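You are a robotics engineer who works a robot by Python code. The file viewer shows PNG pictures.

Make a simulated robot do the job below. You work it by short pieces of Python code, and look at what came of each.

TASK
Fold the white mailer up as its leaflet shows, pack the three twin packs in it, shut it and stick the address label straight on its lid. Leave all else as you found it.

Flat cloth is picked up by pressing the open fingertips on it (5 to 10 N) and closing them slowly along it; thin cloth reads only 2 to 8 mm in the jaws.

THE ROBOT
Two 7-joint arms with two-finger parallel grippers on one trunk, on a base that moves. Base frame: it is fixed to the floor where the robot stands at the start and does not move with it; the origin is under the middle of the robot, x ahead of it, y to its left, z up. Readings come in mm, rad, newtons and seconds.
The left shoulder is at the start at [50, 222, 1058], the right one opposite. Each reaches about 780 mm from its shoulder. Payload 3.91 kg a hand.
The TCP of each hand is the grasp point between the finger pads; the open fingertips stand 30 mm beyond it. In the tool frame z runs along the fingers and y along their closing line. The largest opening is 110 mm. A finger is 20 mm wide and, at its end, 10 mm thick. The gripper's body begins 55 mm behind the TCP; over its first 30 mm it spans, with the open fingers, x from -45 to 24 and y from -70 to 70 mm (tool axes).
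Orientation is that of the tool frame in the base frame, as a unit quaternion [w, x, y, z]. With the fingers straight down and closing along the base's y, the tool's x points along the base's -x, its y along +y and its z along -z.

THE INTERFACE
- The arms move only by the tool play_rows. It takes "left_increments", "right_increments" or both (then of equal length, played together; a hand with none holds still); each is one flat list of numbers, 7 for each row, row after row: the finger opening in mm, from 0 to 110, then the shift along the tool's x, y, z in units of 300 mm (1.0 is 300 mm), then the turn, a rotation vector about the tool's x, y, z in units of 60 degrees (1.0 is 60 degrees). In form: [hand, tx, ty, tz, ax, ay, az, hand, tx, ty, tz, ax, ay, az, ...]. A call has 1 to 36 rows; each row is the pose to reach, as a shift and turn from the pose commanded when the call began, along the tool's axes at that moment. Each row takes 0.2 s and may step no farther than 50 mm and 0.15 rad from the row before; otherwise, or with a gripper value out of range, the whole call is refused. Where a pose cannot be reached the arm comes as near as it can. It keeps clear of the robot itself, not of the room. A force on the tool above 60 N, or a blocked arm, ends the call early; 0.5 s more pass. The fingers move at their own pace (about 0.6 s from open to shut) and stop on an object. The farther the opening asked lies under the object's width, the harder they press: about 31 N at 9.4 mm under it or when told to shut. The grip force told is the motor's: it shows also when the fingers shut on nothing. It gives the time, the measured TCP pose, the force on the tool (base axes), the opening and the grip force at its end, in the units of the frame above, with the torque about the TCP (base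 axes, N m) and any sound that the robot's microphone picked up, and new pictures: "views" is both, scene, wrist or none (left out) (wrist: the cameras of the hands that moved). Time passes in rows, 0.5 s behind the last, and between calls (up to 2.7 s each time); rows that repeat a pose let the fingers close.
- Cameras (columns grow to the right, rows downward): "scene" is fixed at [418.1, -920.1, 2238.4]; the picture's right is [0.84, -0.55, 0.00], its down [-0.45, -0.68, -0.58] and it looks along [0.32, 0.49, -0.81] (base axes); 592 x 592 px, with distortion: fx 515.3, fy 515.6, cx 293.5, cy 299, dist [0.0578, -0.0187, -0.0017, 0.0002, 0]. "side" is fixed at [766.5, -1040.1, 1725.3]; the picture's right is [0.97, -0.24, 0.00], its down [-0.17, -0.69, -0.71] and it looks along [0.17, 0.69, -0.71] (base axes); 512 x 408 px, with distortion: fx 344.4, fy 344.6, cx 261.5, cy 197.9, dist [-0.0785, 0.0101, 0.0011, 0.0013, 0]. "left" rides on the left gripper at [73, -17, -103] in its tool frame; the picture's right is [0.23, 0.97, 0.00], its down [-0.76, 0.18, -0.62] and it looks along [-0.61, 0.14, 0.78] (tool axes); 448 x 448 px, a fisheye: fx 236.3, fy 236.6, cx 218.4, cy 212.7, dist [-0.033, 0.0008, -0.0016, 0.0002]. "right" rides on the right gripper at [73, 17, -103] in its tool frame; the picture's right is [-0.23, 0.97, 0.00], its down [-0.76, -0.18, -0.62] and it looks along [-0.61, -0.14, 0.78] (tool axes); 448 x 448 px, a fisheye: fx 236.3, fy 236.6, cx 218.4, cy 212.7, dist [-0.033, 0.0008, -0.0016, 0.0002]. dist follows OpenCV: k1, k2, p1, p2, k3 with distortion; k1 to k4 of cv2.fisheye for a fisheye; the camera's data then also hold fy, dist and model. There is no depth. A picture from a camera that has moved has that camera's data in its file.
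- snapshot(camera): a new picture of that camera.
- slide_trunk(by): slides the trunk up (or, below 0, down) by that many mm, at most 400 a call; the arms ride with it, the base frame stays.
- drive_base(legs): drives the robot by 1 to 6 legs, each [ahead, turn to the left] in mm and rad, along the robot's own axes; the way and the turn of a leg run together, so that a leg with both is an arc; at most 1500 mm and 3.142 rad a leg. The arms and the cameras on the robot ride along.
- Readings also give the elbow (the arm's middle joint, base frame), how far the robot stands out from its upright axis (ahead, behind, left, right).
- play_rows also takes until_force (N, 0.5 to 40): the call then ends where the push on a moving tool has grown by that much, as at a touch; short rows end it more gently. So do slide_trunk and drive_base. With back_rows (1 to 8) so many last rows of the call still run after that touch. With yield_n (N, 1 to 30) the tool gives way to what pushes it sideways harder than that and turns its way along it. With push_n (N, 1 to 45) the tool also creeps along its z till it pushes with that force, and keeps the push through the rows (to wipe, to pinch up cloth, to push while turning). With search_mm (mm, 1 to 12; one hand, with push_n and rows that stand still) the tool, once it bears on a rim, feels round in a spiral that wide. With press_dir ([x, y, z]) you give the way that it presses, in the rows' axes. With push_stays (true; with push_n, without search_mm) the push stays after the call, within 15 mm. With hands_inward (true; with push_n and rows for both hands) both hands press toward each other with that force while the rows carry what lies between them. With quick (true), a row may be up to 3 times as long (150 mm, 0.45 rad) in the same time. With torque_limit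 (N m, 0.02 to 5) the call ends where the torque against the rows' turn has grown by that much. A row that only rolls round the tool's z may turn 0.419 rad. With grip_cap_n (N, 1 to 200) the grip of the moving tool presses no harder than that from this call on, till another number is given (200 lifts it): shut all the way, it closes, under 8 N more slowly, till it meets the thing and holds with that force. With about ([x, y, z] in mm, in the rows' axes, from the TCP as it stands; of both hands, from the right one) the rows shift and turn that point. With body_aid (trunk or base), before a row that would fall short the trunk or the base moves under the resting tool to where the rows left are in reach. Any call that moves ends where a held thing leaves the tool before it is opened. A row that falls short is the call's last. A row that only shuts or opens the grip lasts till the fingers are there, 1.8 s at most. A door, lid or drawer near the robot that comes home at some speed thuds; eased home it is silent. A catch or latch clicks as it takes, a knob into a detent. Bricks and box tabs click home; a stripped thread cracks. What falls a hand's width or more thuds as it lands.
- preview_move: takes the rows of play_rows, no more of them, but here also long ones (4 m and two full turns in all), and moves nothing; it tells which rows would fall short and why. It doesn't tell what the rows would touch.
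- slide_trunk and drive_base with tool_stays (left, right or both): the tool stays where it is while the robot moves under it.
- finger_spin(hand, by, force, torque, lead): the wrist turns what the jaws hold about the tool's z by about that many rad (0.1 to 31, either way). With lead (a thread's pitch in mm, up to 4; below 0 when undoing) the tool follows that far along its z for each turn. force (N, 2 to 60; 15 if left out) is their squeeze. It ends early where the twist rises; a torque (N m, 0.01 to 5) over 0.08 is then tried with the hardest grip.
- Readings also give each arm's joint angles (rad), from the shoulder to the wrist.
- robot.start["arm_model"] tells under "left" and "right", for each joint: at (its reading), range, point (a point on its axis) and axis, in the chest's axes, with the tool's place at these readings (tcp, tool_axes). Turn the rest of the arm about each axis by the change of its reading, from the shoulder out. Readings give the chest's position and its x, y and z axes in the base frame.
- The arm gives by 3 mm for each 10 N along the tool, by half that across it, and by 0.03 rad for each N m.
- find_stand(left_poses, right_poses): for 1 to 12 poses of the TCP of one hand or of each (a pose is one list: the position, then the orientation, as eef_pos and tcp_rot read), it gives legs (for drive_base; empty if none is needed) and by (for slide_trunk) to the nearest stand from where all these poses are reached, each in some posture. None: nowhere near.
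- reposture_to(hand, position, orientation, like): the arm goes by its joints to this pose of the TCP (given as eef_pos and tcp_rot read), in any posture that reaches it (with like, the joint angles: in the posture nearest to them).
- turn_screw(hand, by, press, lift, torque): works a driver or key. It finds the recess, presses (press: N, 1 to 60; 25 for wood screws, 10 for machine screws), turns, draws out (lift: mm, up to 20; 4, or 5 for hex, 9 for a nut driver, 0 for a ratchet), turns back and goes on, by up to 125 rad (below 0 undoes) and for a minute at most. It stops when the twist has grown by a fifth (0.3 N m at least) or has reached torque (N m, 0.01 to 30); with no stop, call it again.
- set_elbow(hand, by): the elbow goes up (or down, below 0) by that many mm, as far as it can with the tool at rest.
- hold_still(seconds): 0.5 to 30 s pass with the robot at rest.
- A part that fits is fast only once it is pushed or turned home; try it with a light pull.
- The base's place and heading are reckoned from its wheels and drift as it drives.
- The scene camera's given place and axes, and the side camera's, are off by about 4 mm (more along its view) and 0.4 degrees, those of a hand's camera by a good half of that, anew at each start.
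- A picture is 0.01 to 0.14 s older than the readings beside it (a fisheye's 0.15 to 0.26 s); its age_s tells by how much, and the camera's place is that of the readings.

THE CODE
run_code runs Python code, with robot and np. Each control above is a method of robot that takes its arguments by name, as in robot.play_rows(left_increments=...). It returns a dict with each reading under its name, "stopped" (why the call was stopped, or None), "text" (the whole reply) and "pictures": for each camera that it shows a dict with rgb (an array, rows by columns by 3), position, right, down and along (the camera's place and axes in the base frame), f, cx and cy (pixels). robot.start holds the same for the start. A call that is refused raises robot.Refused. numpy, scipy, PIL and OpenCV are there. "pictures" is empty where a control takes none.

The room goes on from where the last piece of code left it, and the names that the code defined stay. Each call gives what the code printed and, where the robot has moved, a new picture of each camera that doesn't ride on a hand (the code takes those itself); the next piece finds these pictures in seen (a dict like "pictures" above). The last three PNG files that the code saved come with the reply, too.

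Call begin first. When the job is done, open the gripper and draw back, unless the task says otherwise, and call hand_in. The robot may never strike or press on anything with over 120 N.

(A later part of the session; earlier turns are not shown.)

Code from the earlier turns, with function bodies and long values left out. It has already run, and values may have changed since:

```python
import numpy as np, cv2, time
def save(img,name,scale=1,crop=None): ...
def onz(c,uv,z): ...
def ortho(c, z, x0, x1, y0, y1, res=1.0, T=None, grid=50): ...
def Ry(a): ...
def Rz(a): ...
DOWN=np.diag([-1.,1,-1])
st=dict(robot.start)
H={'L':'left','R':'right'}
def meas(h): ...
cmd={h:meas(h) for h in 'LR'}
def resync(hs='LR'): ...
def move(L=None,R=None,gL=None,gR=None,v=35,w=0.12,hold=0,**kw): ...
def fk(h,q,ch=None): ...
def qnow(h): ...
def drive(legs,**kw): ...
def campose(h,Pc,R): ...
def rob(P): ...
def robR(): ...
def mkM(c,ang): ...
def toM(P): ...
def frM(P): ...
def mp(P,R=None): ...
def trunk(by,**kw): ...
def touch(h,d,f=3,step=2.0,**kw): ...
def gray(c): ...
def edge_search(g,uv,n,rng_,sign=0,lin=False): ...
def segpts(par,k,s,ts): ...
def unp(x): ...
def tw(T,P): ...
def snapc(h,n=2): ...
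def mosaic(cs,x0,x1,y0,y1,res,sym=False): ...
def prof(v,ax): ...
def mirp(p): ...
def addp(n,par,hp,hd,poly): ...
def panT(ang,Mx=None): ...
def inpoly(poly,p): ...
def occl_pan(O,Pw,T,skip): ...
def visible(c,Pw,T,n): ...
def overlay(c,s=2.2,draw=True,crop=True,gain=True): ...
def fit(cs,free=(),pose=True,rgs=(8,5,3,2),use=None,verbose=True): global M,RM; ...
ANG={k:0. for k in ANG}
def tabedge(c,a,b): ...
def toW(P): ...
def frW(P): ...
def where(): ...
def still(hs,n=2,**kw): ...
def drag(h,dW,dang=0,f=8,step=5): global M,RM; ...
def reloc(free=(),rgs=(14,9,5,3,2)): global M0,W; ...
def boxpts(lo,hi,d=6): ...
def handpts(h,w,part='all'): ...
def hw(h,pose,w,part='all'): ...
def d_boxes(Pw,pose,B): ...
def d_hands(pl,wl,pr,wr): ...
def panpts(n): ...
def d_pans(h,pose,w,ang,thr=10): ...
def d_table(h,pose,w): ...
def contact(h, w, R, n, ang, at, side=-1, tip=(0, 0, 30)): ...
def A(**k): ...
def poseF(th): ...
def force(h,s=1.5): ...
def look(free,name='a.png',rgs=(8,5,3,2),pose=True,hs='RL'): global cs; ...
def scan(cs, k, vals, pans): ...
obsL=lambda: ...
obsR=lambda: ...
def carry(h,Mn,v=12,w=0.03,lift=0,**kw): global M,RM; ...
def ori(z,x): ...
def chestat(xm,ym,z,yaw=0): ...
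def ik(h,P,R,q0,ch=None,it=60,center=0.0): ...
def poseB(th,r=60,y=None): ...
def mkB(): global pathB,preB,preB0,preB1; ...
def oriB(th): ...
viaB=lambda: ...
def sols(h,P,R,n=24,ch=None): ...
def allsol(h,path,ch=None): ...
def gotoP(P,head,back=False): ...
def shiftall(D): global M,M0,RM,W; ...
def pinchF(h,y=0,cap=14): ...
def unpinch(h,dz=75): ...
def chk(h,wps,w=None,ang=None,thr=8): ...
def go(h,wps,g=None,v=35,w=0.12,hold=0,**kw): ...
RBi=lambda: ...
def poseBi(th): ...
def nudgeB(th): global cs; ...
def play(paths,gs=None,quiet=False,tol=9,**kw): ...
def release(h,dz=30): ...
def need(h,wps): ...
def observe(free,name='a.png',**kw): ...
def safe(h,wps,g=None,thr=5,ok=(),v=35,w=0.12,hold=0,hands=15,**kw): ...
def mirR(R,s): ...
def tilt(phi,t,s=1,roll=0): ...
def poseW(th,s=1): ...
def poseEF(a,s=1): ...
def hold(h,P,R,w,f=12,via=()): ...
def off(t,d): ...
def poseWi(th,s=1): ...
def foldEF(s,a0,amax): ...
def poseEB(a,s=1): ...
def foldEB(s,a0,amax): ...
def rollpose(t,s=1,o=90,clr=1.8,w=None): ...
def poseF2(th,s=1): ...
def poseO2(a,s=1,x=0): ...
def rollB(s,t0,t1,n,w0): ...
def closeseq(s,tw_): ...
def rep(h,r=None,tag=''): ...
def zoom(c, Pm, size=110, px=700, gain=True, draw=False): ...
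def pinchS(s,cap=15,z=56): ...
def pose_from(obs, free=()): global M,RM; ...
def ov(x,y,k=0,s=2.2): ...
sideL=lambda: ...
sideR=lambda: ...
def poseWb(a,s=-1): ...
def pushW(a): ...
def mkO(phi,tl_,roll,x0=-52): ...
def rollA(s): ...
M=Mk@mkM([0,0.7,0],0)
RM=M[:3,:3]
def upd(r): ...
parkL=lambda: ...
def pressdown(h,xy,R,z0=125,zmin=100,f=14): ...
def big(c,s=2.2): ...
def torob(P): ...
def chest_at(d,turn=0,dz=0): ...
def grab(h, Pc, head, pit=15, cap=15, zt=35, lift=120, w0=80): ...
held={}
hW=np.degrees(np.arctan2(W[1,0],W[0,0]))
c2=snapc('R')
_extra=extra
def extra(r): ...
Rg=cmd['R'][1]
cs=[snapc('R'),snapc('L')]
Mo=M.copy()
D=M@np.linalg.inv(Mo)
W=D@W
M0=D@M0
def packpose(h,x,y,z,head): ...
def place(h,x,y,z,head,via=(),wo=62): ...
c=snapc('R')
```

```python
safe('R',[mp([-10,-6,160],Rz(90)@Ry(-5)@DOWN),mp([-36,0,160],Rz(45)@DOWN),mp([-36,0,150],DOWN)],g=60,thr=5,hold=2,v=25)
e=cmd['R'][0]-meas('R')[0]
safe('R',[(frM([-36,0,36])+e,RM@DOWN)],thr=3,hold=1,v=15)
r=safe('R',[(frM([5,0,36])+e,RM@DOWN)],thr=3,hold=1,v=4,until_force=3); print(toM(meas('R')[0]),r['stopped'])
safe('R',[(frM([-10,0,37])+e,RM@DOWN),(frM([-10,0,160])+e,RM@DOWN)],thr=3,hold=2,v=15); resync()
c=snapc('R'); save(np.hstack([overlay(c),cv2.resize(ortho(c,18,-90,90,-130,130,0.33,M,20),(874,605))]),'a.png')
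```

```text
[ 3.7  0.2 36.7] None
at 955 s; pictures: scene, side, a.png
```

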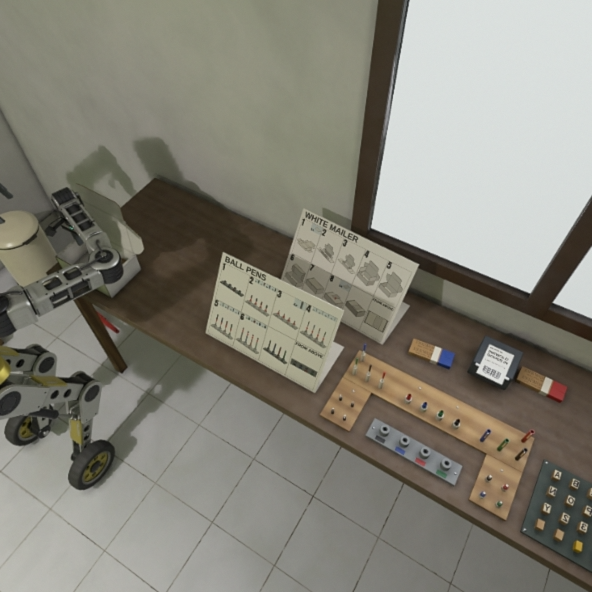

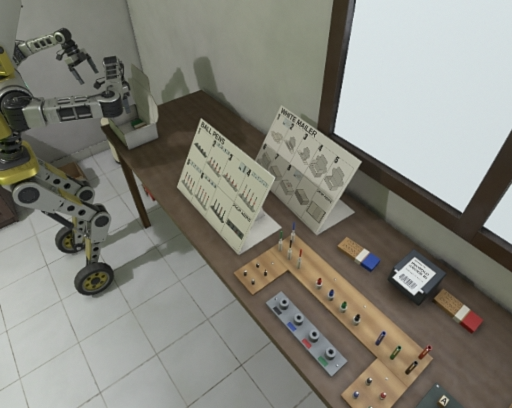

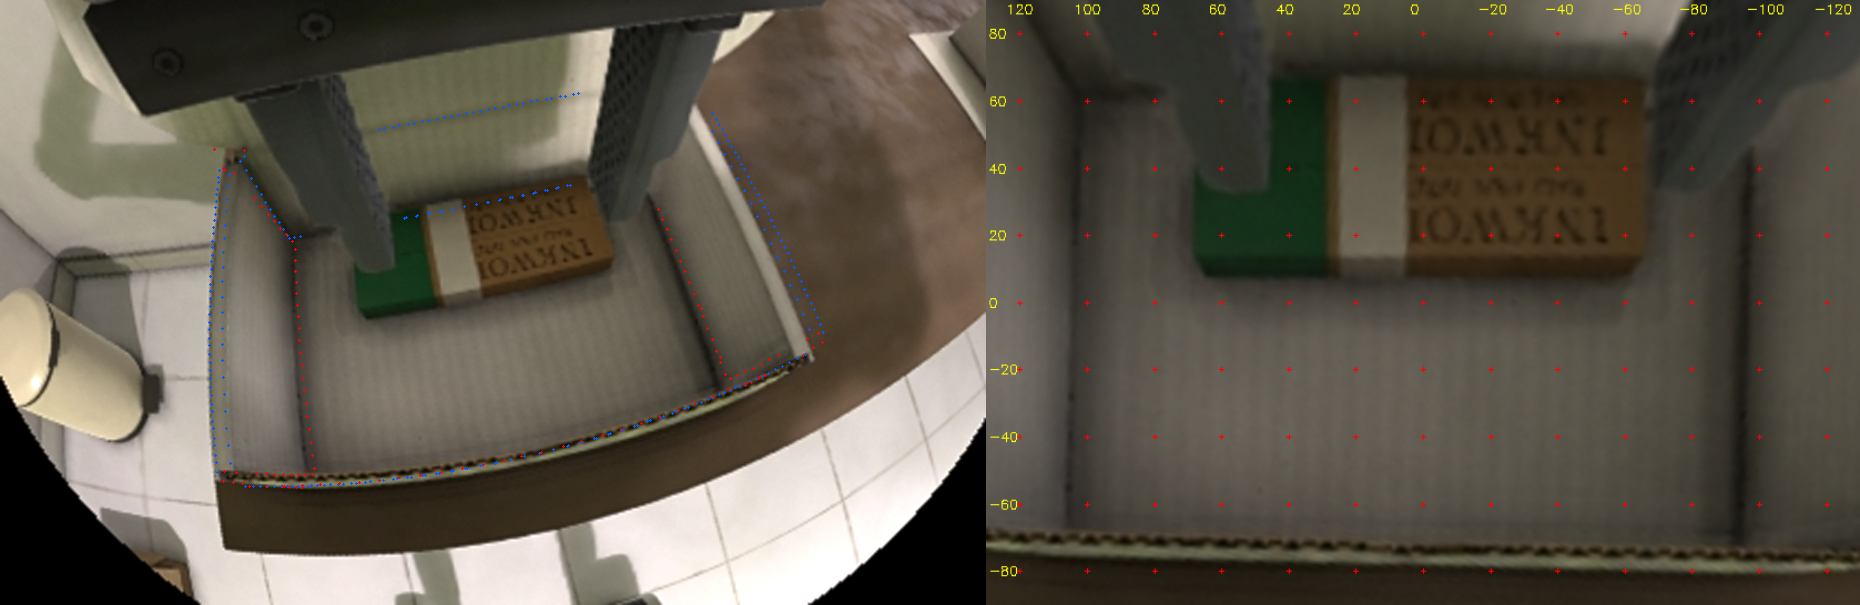

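```python
sc=seen['scene']
A_=onz(sc,np.array([157.,178]),780); B_=onz(sc,np.array([48.,271]),780); E1=onz(sc,np.array([300.,404]),780); E2=onz(sc,np.array([560.,555]),780)
print(A_,B_,E1,E2)
Wt=mkM([B_[0],B_[1],780],np.degrees(np.arctan2(*(A_-B_)[[1,0]])))
toWt=lambda P: tw(np.linalg.inv(Wt),np.array(P))
print(np.degrees(np.arctan2(*(A_-B_)[[1,0]])),toWt(A_),toWt(E1),toWt(E2))
for n,uv,z in [('blue',(431,353),800),('red',(541,384),800),('label',(495,364),858),('leafBP',(207,332),780),('leafBP2',(316,391),780),('leafM',(381,342),780)]:
    print(n,toWt(onz(sc,np.array(uv,float),z)))
save(cv2.resize(sc['rgb'][280:592,280:592],None,fx=3,fy=3,interpolation=cv2.INTER_CUBIC),'a.png')
print(st['chest position'],st['trunk travel left (down, up)'])
```

```text
[856.6 772.7 780. ] [325.2 533.1 780. ] [ 792.  -388.3  780. ] [ 1115.1 -1084.6   780. ]
24.271755523472034 [582.8   0.    0. ] [   46.7 -1031.8     0. ] [   55.1 -1799.4     0. ]
blue [  410.  -1295.5    20. ]
red [  488.  -1617.2    20. ]
label [  440.  -1473.6    78. ]
leafBP [  98.9 -635.4    0. ]
leafBP2 [  109.5 -1050.8     0. ]
leafM [  373.6 -1140.7     0. ]
[126.6, 344.9, 1131.8] [-376.0, 106.0]
at 955 s; pictures: a.png
```

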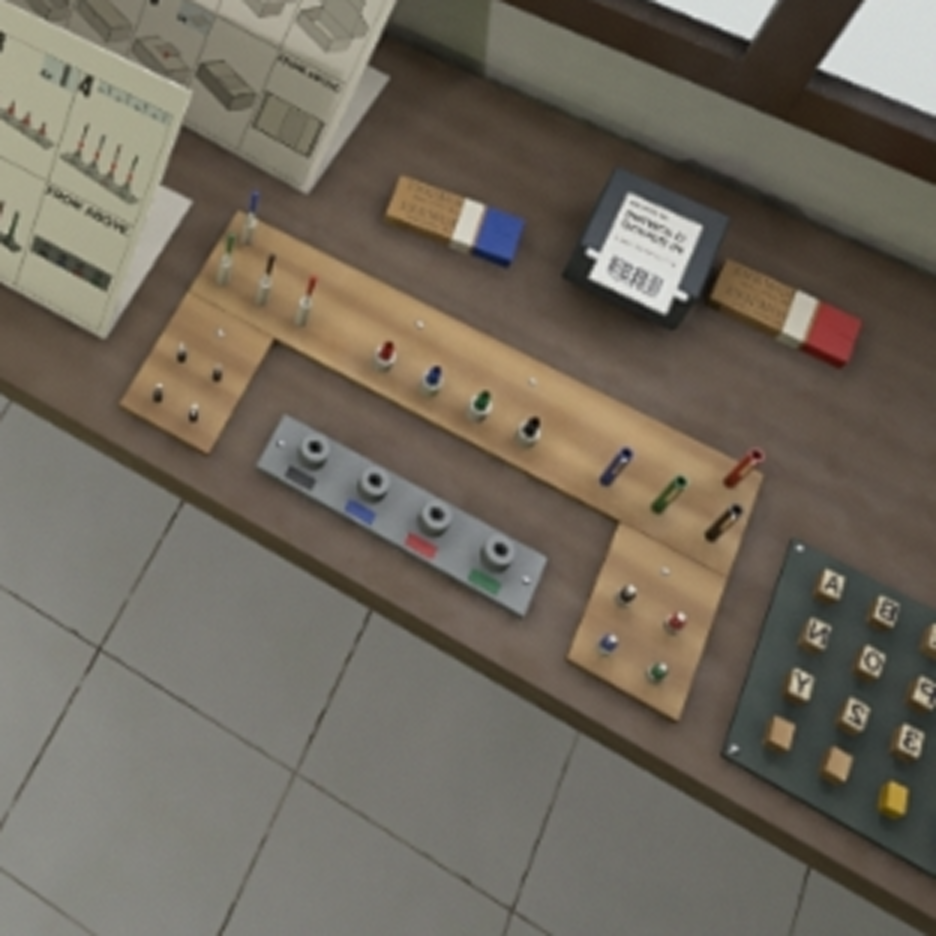

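```python
def gotoW(u,v,head=0,back=False):
    hW=np.arctan2(W[1,0],W[0,0]); return gotoP(frW([u,v,0]),hW+np.radians(head),back)
safe('R',[mp([-70,-30,200],DOWN),(rob([320,-240,1050]),robR()@DOWN)],g=80,thr=8)
safe('L',[(rob([320,260,1050]),robR()@DOWN)],g=80,thr=8)
trunk(100); print(st['stands out'],st['left_elbow'],st['right_elbow'])
drive([[-110,0]]); where()
assert st['left_elbow'][2]>1190 and st['right_elbow'][2]>1190
gotoW(-450,-1540,0); where()
```

```text
chest [125.3, 345.3, 1237.0] None
[369.0, 293.0, 554.0, 550.0] [103.0, 867.6, 1224.8] [496.9, -18.3, 1248.3]
base [ 27.  302.9] 23.72045271841608 T [-347.1  -55.1] stands [370.0, 293.0, 554.0, 550.0] None 
box in W [ 108.5 -163.2] 0.57 robot in W [-456.6 -100.3] -0.6 robot in M [-564.5   68.5]
base [ 671.6 -955. ] 23.605861159389917 T [ -282.2 -1467.1] stands [370.0, 293.0, 555.0, 550.0] None 
box in W [ 108.5 -163.2] 0.57 robot in W [ -387.2 -1512.1] -0.7 robot in M [ -509.1 -1343.9]
at 977 s; pictures: scene, side
```

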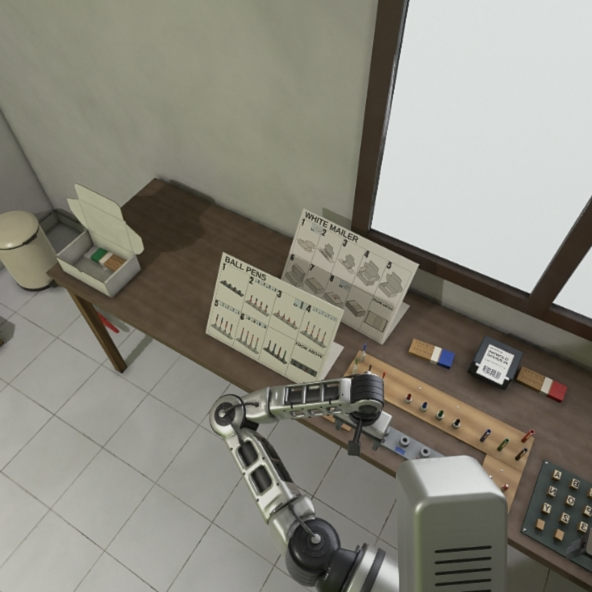

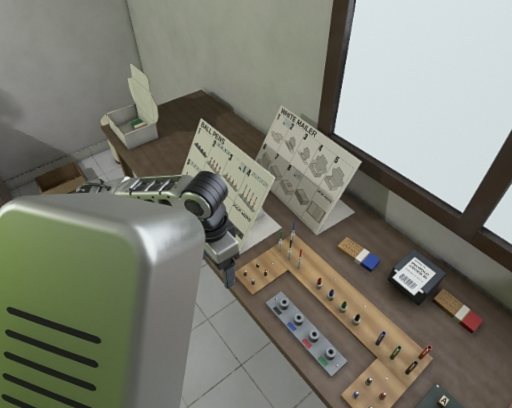

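```python
tL=(rob([430,170,1120]),robR()@Ry(-25)@DOWN); tR=(rob([430,-170,1120]),robR()@Ry(-25)@DOWN)
need('L',[tL]);need('R',[tR]); move(L=tL,R=tR,gL=110,gR=110,hold=3,quiet=True); resync()
cL,cR=snapc('L'),snapc('R')
save(np.hstack([big(cL,2),big(cR,2)]),'a.png')
save(np.hstack([ortho(c,0,-100,650,-1900,-1000,1.0,W,100) for c in(cL,cR)]),'b.png')
```

```text
at 979 s; pictures: scene, side, a.png, b.png
```

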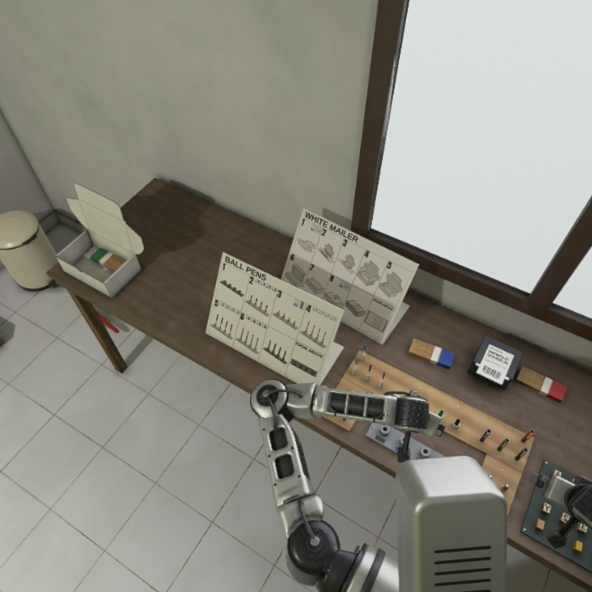

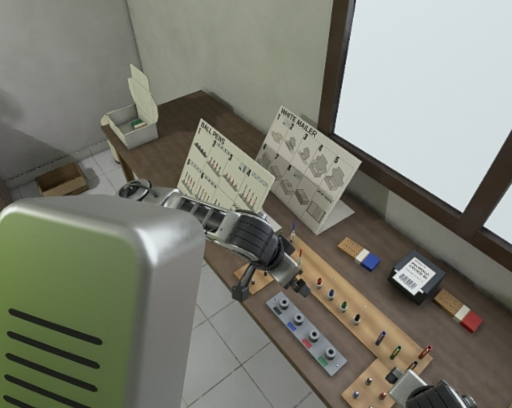

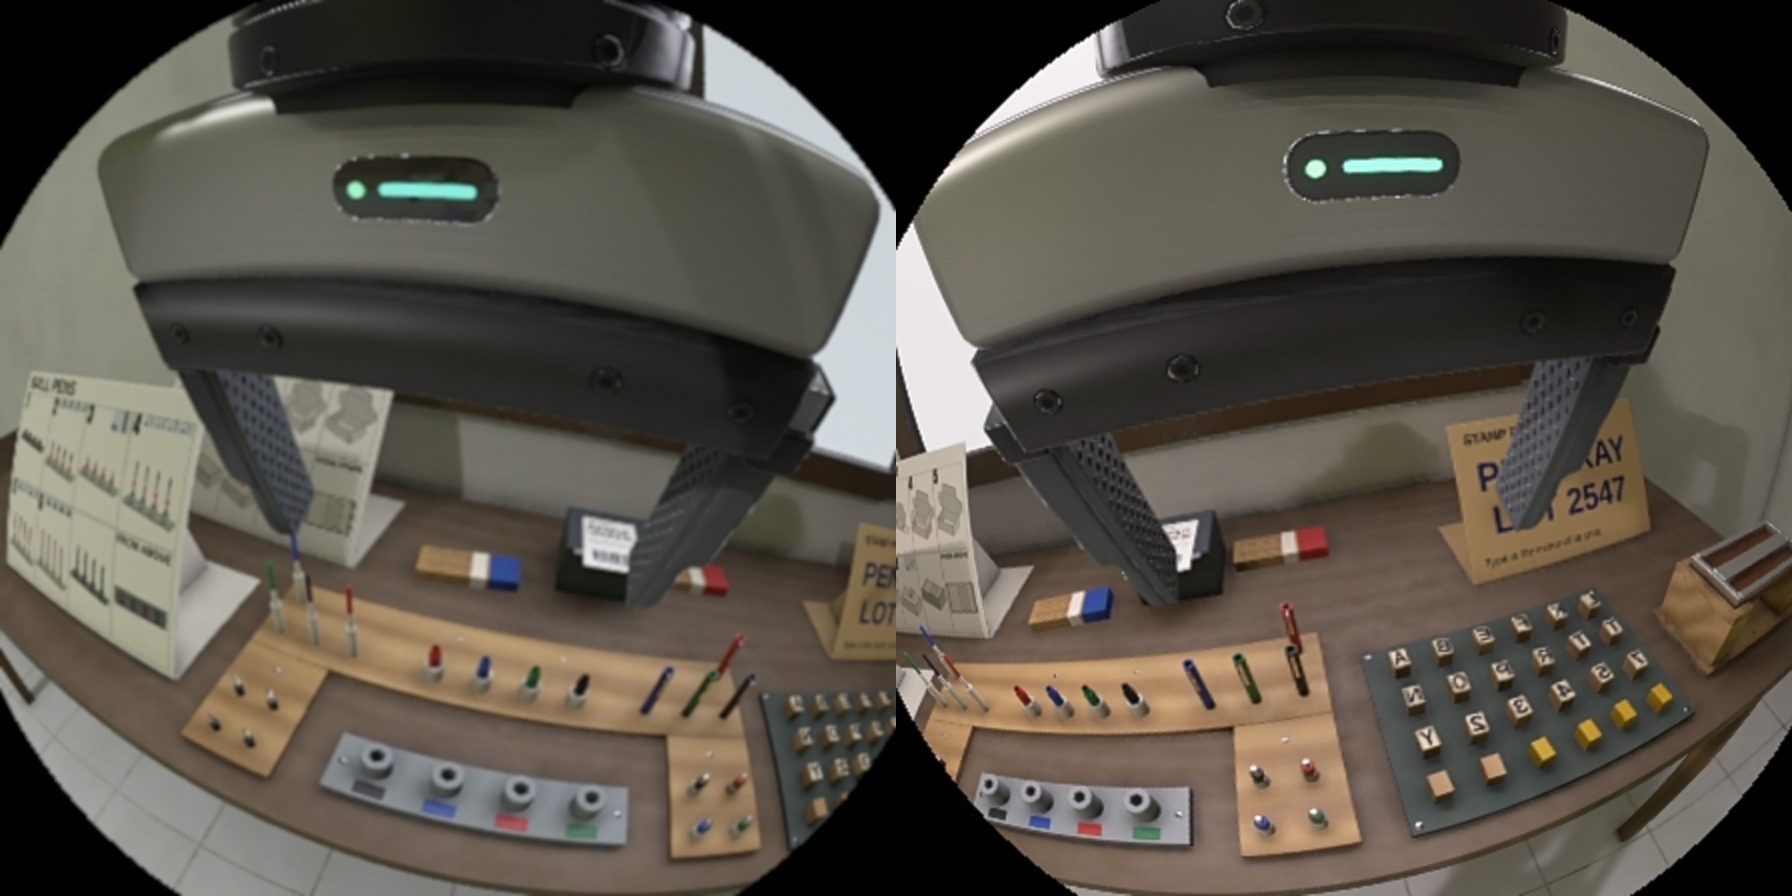

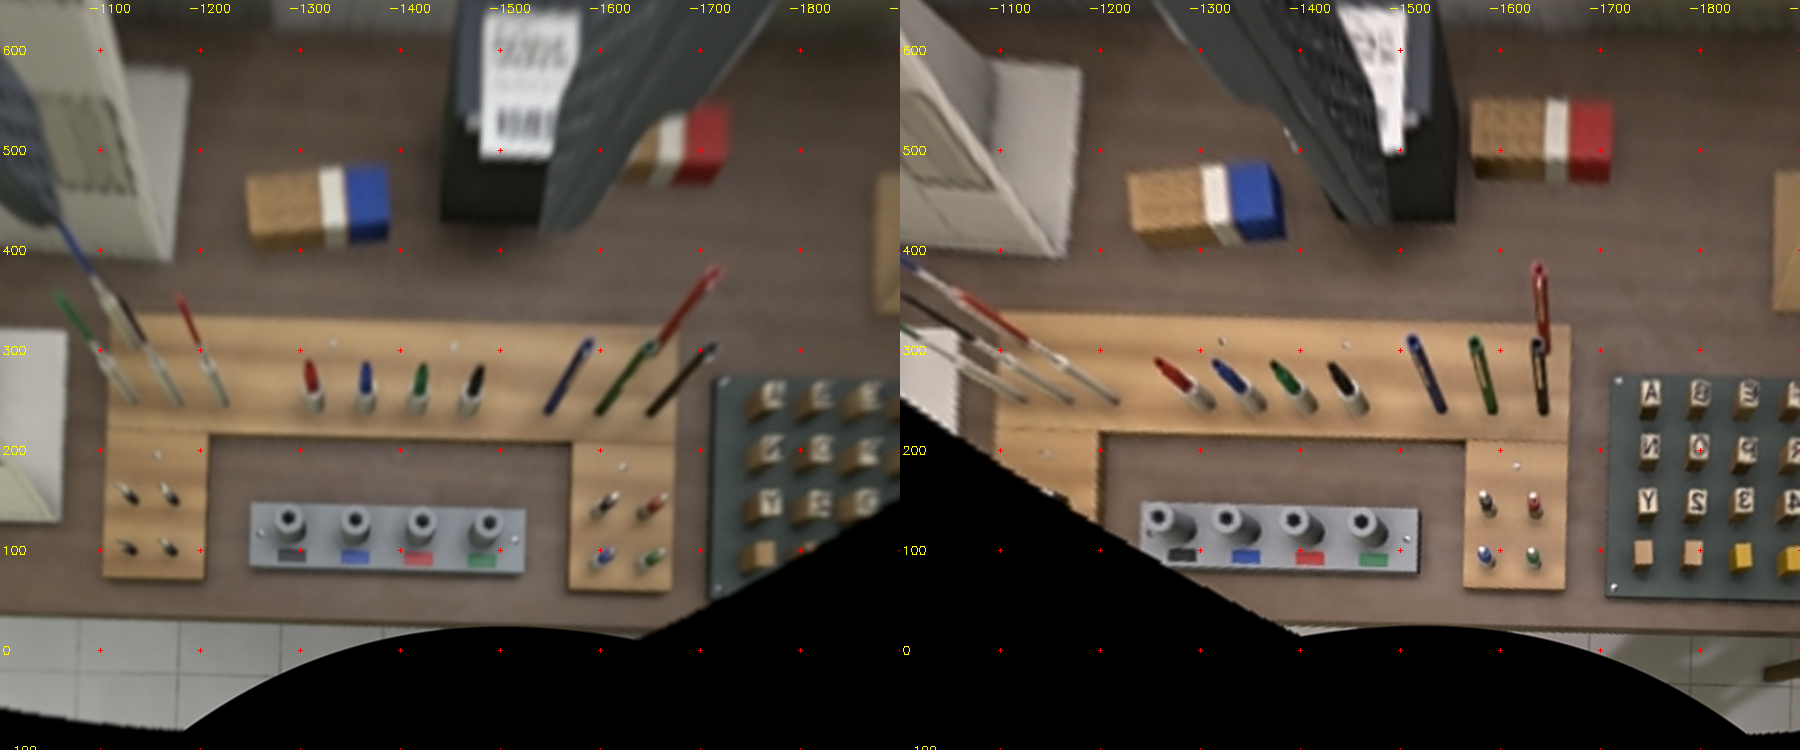

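```python
RW=W[:3,:3]; hW=np.degrees(np.arctan2(W[1,0],W[0,0]))
tL=(rob([380,190,1080]),robR()@Rz(-45)@DOWN); tR=(rob([350,-220,1080]),robR()@Rz(45)@DOWN)
need('L',[tL]);need('R',[tR]); move(L=tL,R=tR,gL=90,gR=90,hold=1,quiet=True); resync()
drive([[195,0]]); where()
print(toW(cmd['L'][0]),toW(cmd['R'][0]),toW(st['left_elbow']),toW(st['right_elbow']))
for turn in (0,-8,-15):
    ch=chest_at(0,turn,-90); q=qnow('L')
    for u,v,z in ((200,-1315,220),(433,-1315,140),(433,-1315,35)):
        q,e,ea,mg=ik('L',frW([u,v,z]),RW@Rz(-86)@DOWN,q,ch,it=60,center=0.05)
        pts=fk('L',q,ch)[2]
        print(turn,z,np.round(q,2).tolist(),round(e,1),round(mg,2),'sh',toW(pts[1]),'elbow',toW(pts[3]),'wrist',toW(pts[5]))
```

```text
base [ 850.3 -877.6] 23.319382261824504 T [  -87.5 -1470.7] stands [437.0, 293.0, 507.0, 534.0] None 
box in W [ 108.5 -163.2] 0.57 robot in W [ -192.5 -1515.1] -1.0 robot in M [ -314.4 -1348.9]
[  188.9 -1328.9   300.3] [  154.2 -1739.2   304.6] [   60.6 -1076.3   433.3] [   12.1 -1988.8   446.8]
0 220 [1.59, 0.94, -1.47, 2.03, 1.63, -1.67, -0.39] 0.0 0.34 sh [ -140.1 -1293.5   373.9] elbow [   54.6 -1067.5   380.1] wrist [  200. -1315.   410.]
0 140 [1.47, 0.24, -1.49, 0.54, 1.47, -1.52, -1.19] 0.0 0.49 sh [ -140.1 -1293.5   373.9] elbow [  153.2 -1246.2   346.6] wrist [  433.1 -1315.    330. ]
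0 35 [1.3, 0.12, -1.43, 0.29, 1.39, -1.33, -1.31] 5.1 0.25 sh [ -140.1 -1293.5   373.9] elbow [  147.5 -1282.5   295.5] wrist [  425.7 -1314.8   225.6]
-8 220 [1.53, 1.16, -1.39, 2.16, 1.64, -1.7, -0.35] 0.0 0.31 sh [ -109.7 -1302.9   373.9] elbow [   66.2 -1062.    372. ] wrist [  200. -1315.   410.]
-8 140 [1.45, 0.57, -1.48, 0.9, 1.48, -1.53, -1.02] 0.0 0.48 sh [ -109.7 -1302.9   373.9] elbow [  168.7 -1200.    344.4] wrist [  433.1 -1315.    330. ]
-8 35 [1.26, 0.48, -1.44, 0.71, 1.4, -1.35, -1.11] 0.0 0.66 sh [ -109.7 -1302.9   373.9] elbow [  166.6 -1226.2   291.8] wrist [  433.1 -1315.    225. ]
-15 220 [1.44, 1.37, -1.29, 2.26, 1.65, -1.71, -0.33] 0.0 0.26 sh [  -84.5 -1314.6   373.9] elbow [   71. -1060.   369.] wrist [  200. -1315.   410.]
-15 140 [1.41, 0.82, -1.43, 1.11, 1.46, -1.54, -0.94] 0.0 0.47 sh [  -84.5 -1314.6   373.9] elbow [  178.9 -1178.5   341. ] wrist [  433.1 -1315.    330. ]
-15 35 [1.21, 0.73, -1.42, 0.95, 1.41, -1.34, -1.0] 0.0 0.67 sh [  -84.5 -1314.6   373.9] elbow [  178.3 -1198.1   294. ] wrist [  433.1 -1315.    225. ]
at 983 s; pictures: scene, side
```

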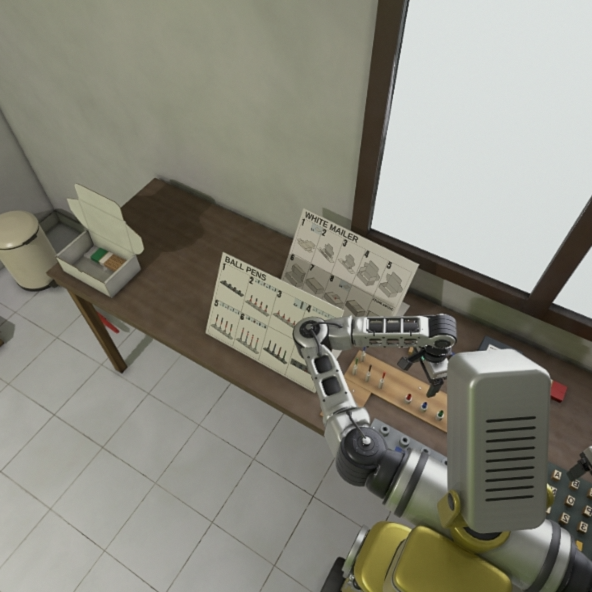

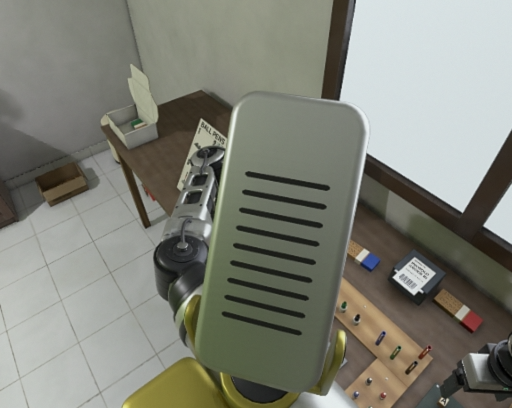

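```python
drive([[0,np.radians(-10)]]); trunk(-70); where()
wp=[(frW([330,-1318,225]),RW@Rz(-75)@DOWN),(frW([430,-1318,150]),RW@Rz(-86)@DOWN)]
need('L',wp); r=go('L',wp[:1],v=25,quiet=True); print(toW(st['left_elbow'])); r=go('L',wp[1:],v=20,hold=2,quiet=True); print(toW(st['left_elbow']),toW(meas('L')[0]))
cL=snapc('L'); save(big(cL),'a.png'); save(ortho(cL,20,370,500,-1410,-1220,0.25,W,20),'b.png')
```

```text
base [ 847.5 -878.6] 13.521803965087427 T [  -90.4 -1470.5] stands [436.0, 293.0, 507.0, 534.0] None 
chest [847.8, -877.2, 1175.2] None
box in W [ 108.5 -163.2] 0.57 robot in W [ -195.5 -1514.9] -10.8 robot in M [ -317.4 -1348.6]
[  125.4 -1117.2   364.7]
[  168.9 -1193.    343.4] [  428.9 -1315.    149.5]
at 990 s; pictures: scene, side, a.png, b.png
```

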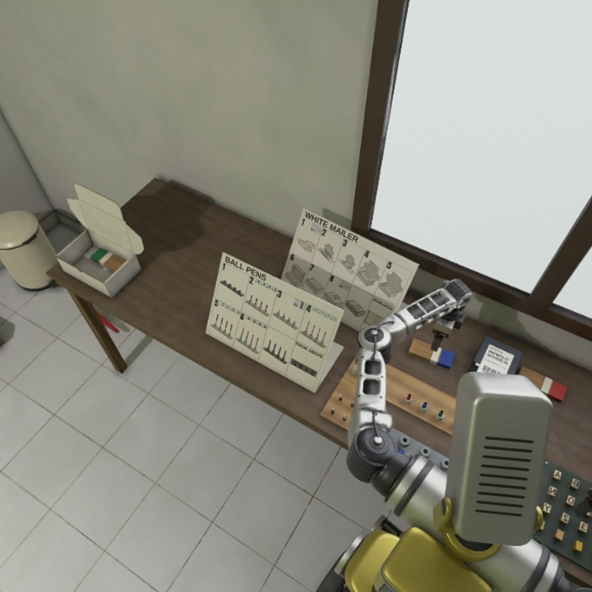

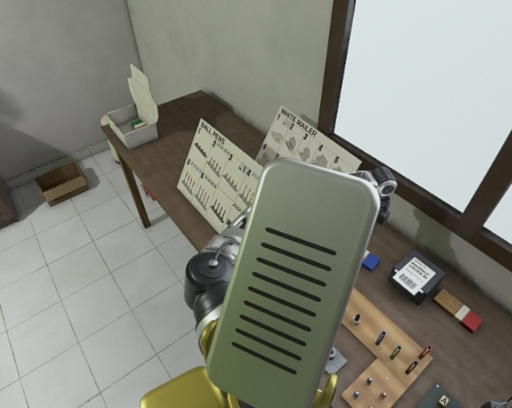

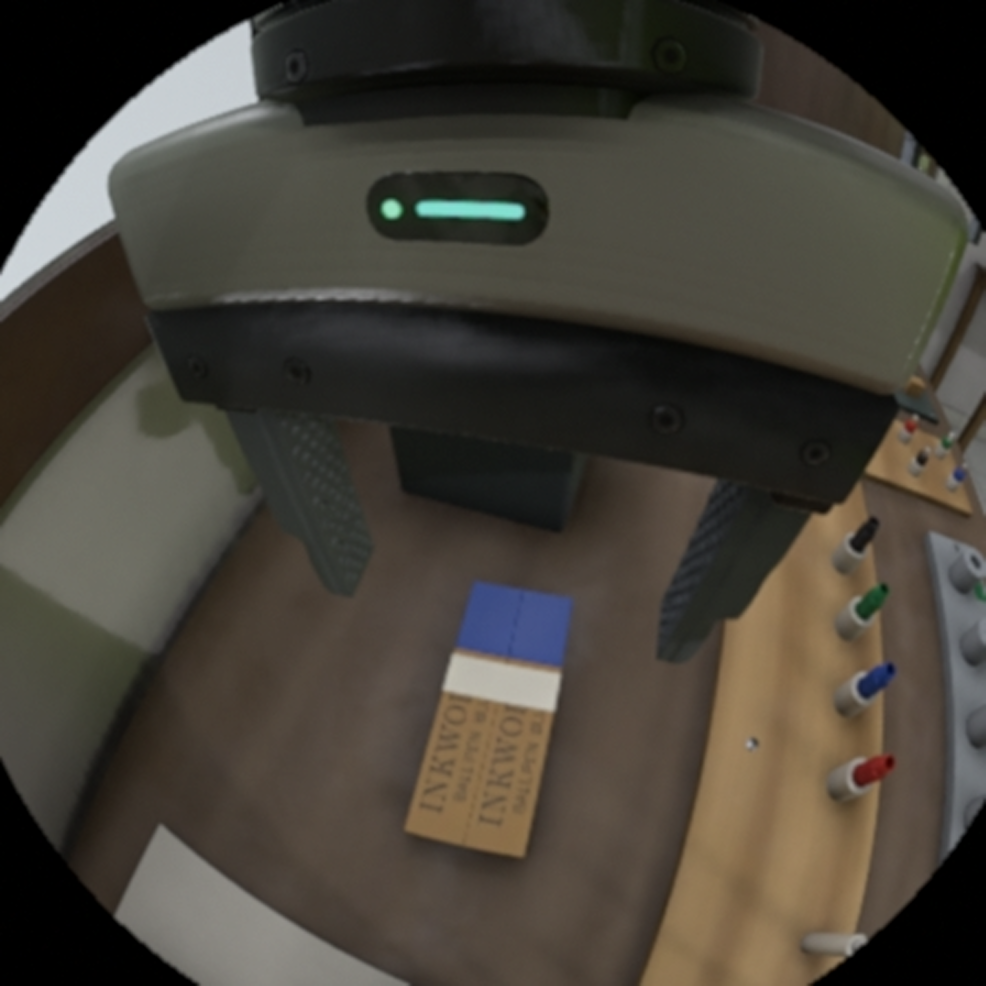

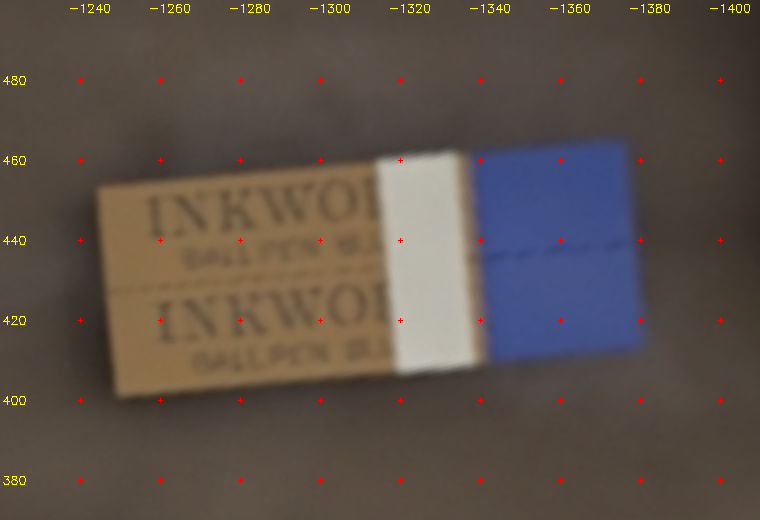

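```python
grab('L',frW([433,-1313,0]),hW-85,pit=0,zt=34.5,lift=150)
cL=snapc('L'); save(big(cL),'a.png')
wp=[(frW([420,-1320,250]),cmd['L'][1]),(frW([190,-1350,290]),cmd['L'][1])]
need('L',wp); r=go('L',wp[:1],v=25,quiet=True); print(toW(st['left_elbow'])); r=go('L',wp[1:],v=25,hold=1,quiet=True); print(toW(st['left_elbow']),st['left_gripper_width'])
```

```text
down [-0.5 -1.3 -1.4] None
w 51.9 13.5 [0.2, -0.4, 0.1]
lifted w 51.9 [1.0, 0.5, -1.1]
[  168.3 -1188.    384.6]
[  101.9 -1087.8   390.4] 51.9
at 1003 s; pictures: scene, side, a.png
```

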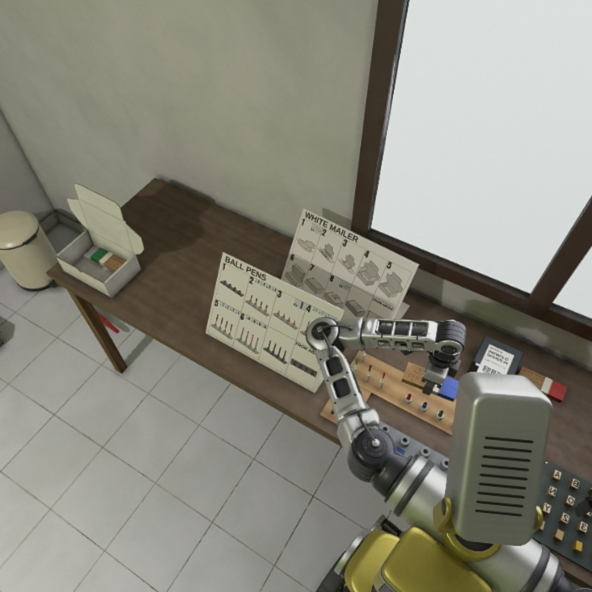

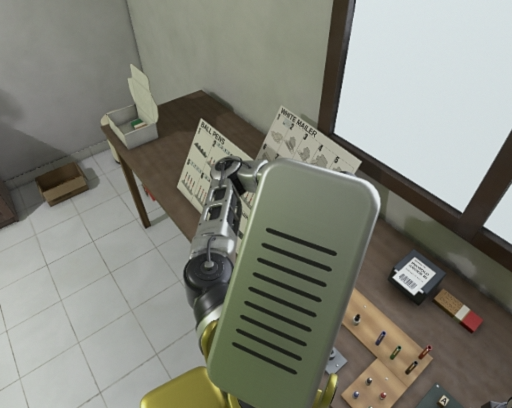

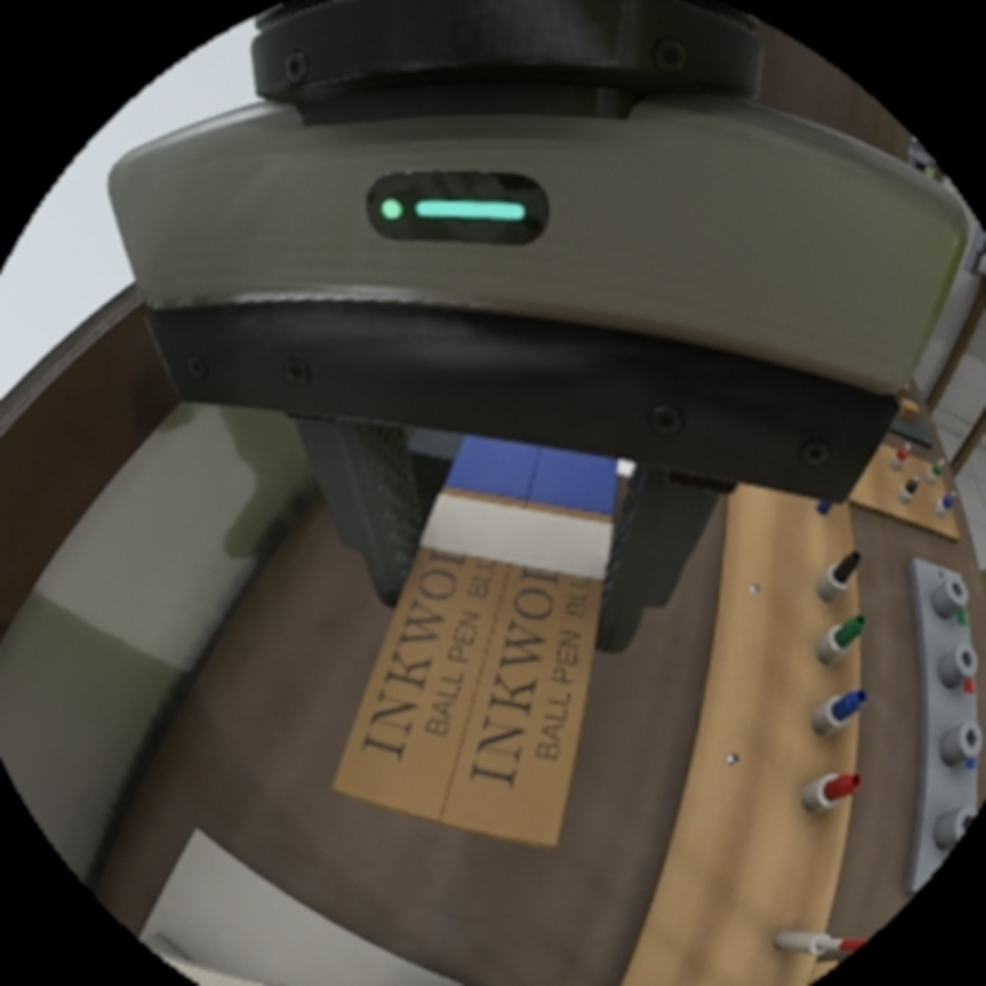

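```python
print(toW(cmd['R'][0]))
drive([[0,np.radians(33)]]); where(); print(toW(cmd['R'][0]),toW(cmd['L'][0]),toW(st['left_elbow']),toW(st['right_elbow']))
wp=[(frW([380,-1640,230]),RW@Rz(85)@DOWN),(frW([492,-1645,170]),RW@Rz(90)@DOWN)]
need('R',wp+[(frW([497,-1640,35]),RW@Rz(90)@DOWN)]); r=go('R',wp[:1],v=25,quiet=True); print(toW(st['right_elbow'])); r=go('R',wp[1:],v=20,hold=2,quiet=True); print(toW(st['right_elbow']),toW(meas('R')[0]))
cR=snapc('R'); save(big(cR),'a.png'); save(ortho(cR,20,420,620,-1740,-1520,0.25,W,20),'b.png')
```

```text
[  108.9 -1793.7   235. ]
base [ 847.9 -881.4] 46.18039828754436 T [  -91.2 -1473.2] stands [407.0, 293.0, 539.0, 534.0] None 
box in W [ 108.5 -163.2] 0.57 robot in W [ -196.3 -1517.6] 21.9 robot in M [ -318.2 -1351.3]
[  211.8 -1591.    233.8] [   43.3 -1171.1   290.2] [-170.5 -996.9  387. ] [  177.6 -1877.2   378. ]
Traceback (most recent call last):
  File "code137", line 4, in <module>
    need('R',wp+[(frW([497,-1640,35]),RW@Rz(90)@DOWN)]); r=go('R',wp[:1],v=25,quiet=True); print(toW(st['right_elbow'])); r=go('R',wp[1:],v=20,hold=2,quiet=True); print(toW(st['right_elbow']),toW(meas('R')[0]))
    ~~~~^^^^^^^^^^^^^^^^^^^^^^^^^^^^^^^^^^^^^^^^^^^^^^^
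  File "code61", line 16, in need
    if 'every row is in reach' not in t: raise RuntimeError(t)
                                         ^^^^^^^^^^^^^^^^^^^^^
RuntimeError: right hand would fall short: row 3 (row 3: the arm is stretched; short by 10.0 mm and 0.0 rad; the last pose is in reach with the trunk moved by -50.0 mm; with body_aid the robot looks for a place from which the rows are in reach)
at 1005 s; pictures: scene, side
```

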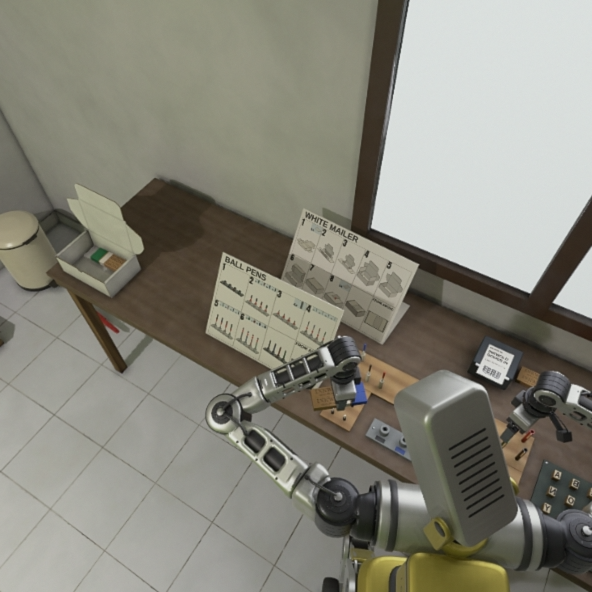

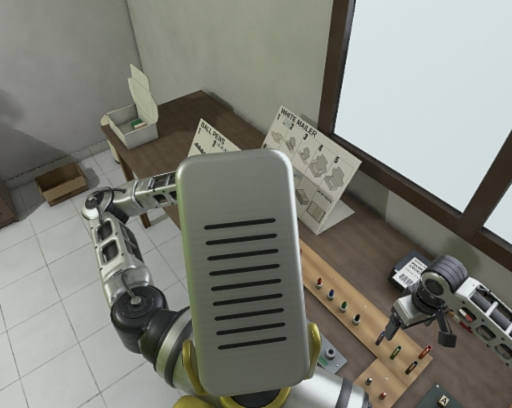

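```python
drive([[0,np.radians(10)]]); trunk(-25); where()
wp=[(frW([380,-1640,230]),RW@Rz(85)@DOWN),(frW([492,-1645,170]),RW@Rz(90)@DOWN)]
need('R',wp+[(frW([500,-1640,34]),RW@Rz(90)@DOWN)]); r=go('R',wp[:1],v=25,quiet=True); print(toW(st['right_elbow'])); r=go('R',wp[1:],v=20,hold=2,quiet=True); print(toW(st['right_elbow']),toW(meas('R')[0]))
cR=snapc('R'); save(big(cR),'a.png'); save(ortho(cR,20,420,620,-1740,-1520,0.25,W,20),'b.png')
```

```text
base [ 846.3 -875.5] 54.14451163986279 T [  -90.3 -1467.2] stands [407.0, 293.0, 539.0, 534.0] stopped in leg 1: the robot was blocked (the scanner: something stands in the base's way); the commanded pose is now the measured one stopped in leg 1: the robot was blocked (the scanner: something stands in the base's way); the commanded pose is now the measured one
chest [848.4, -876.7, 1151.9] None
box in W [ 108.5 -163.2] 0.57 robot in W [ -195.3 -1511.6] 29.8 robot in M [ -317.2 -1345.3]
[  197.1 -1858.3   363.7]
[  237.4 -1782.4   345.8] [  491.  -1644.7   169.5]
at 1014 s; pictures: scene, side, a.png, b.png
```

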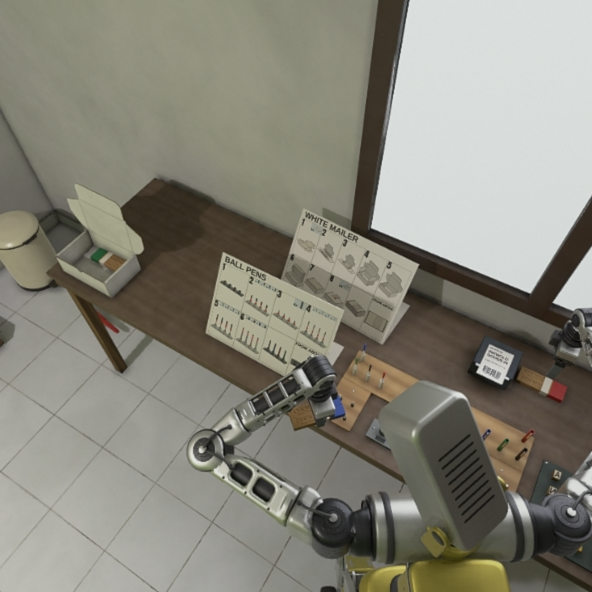

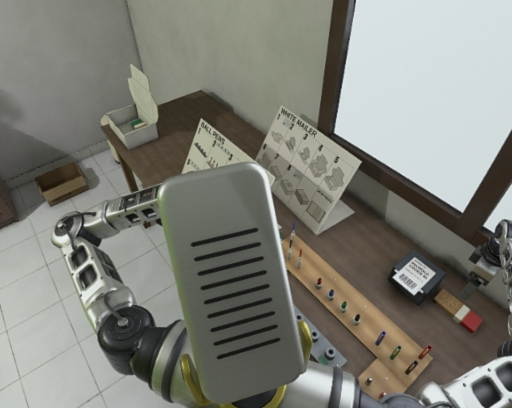

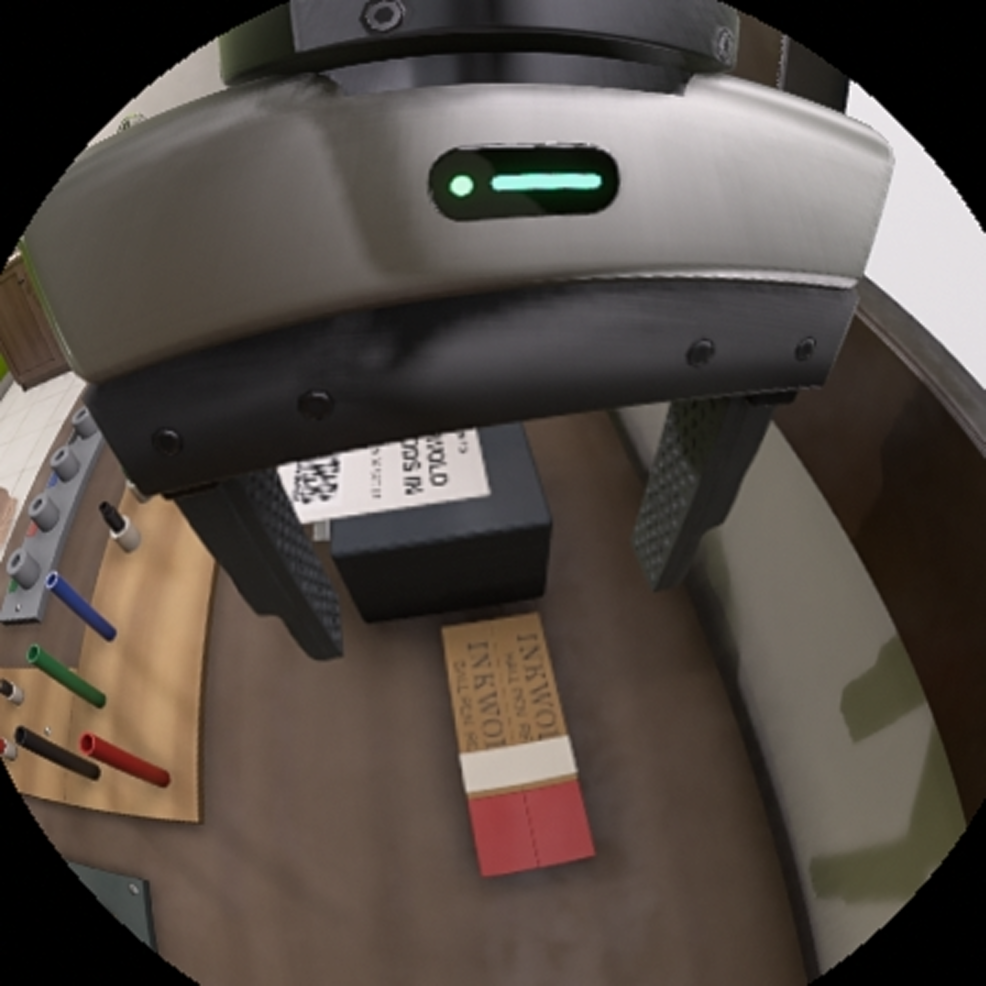

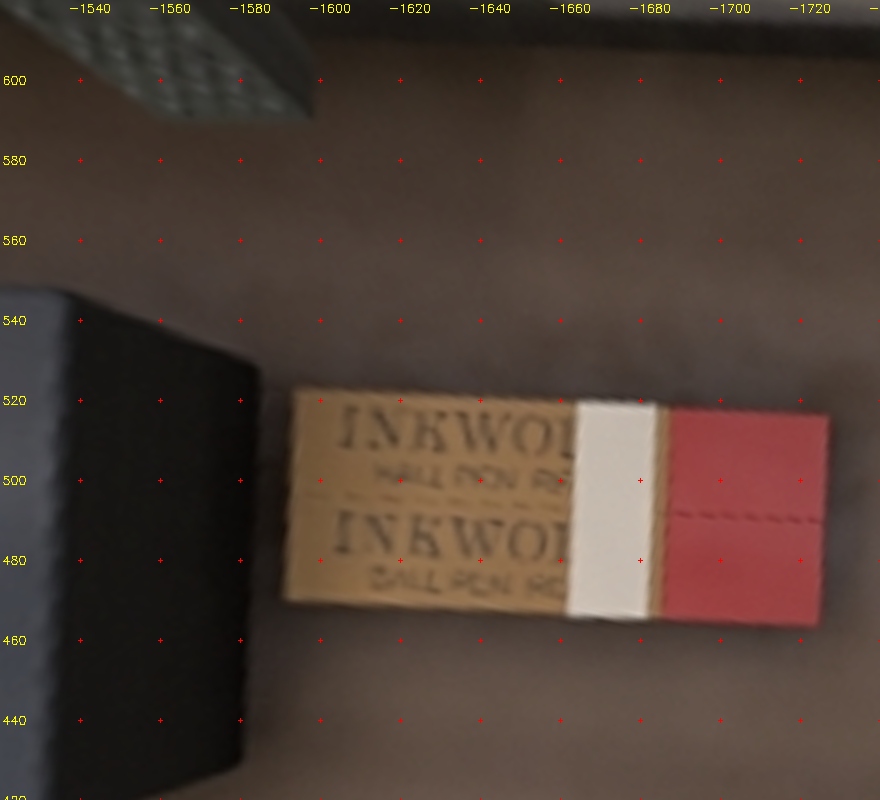

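```python
grab('R',frW([493,-1659,0]),hW+87.1,pit=0,zt=34.5,lift=170)
cR=snapc('R'); save(big(cR),'a.png')
wp=[(frW([470,-1660,240]),cmd['R'][1]),(rob([380,-220,1050]),cmd['R'][1])]
need('R',wp); r=go('R',wp[:1],v=25,quiet=True); r=go('R',wp[1:],v=25,hold=1,quiet=True); print(toW(cmd['R'][0]),toW(st['right_elbow']),st['right_gripper_width'])
```

```text
down [-0.6 -0.1  2.2] None
w 51.6 13.2 [0.1, -0.7, -1.2]
lifted w 51.6 [0.4, -0.8, -1.6]
[  243.8 -1513.4   270. ] [  237.  -1792.6   381.4] 51.6
at 1027 s; pictures: scene, side, a.png
```

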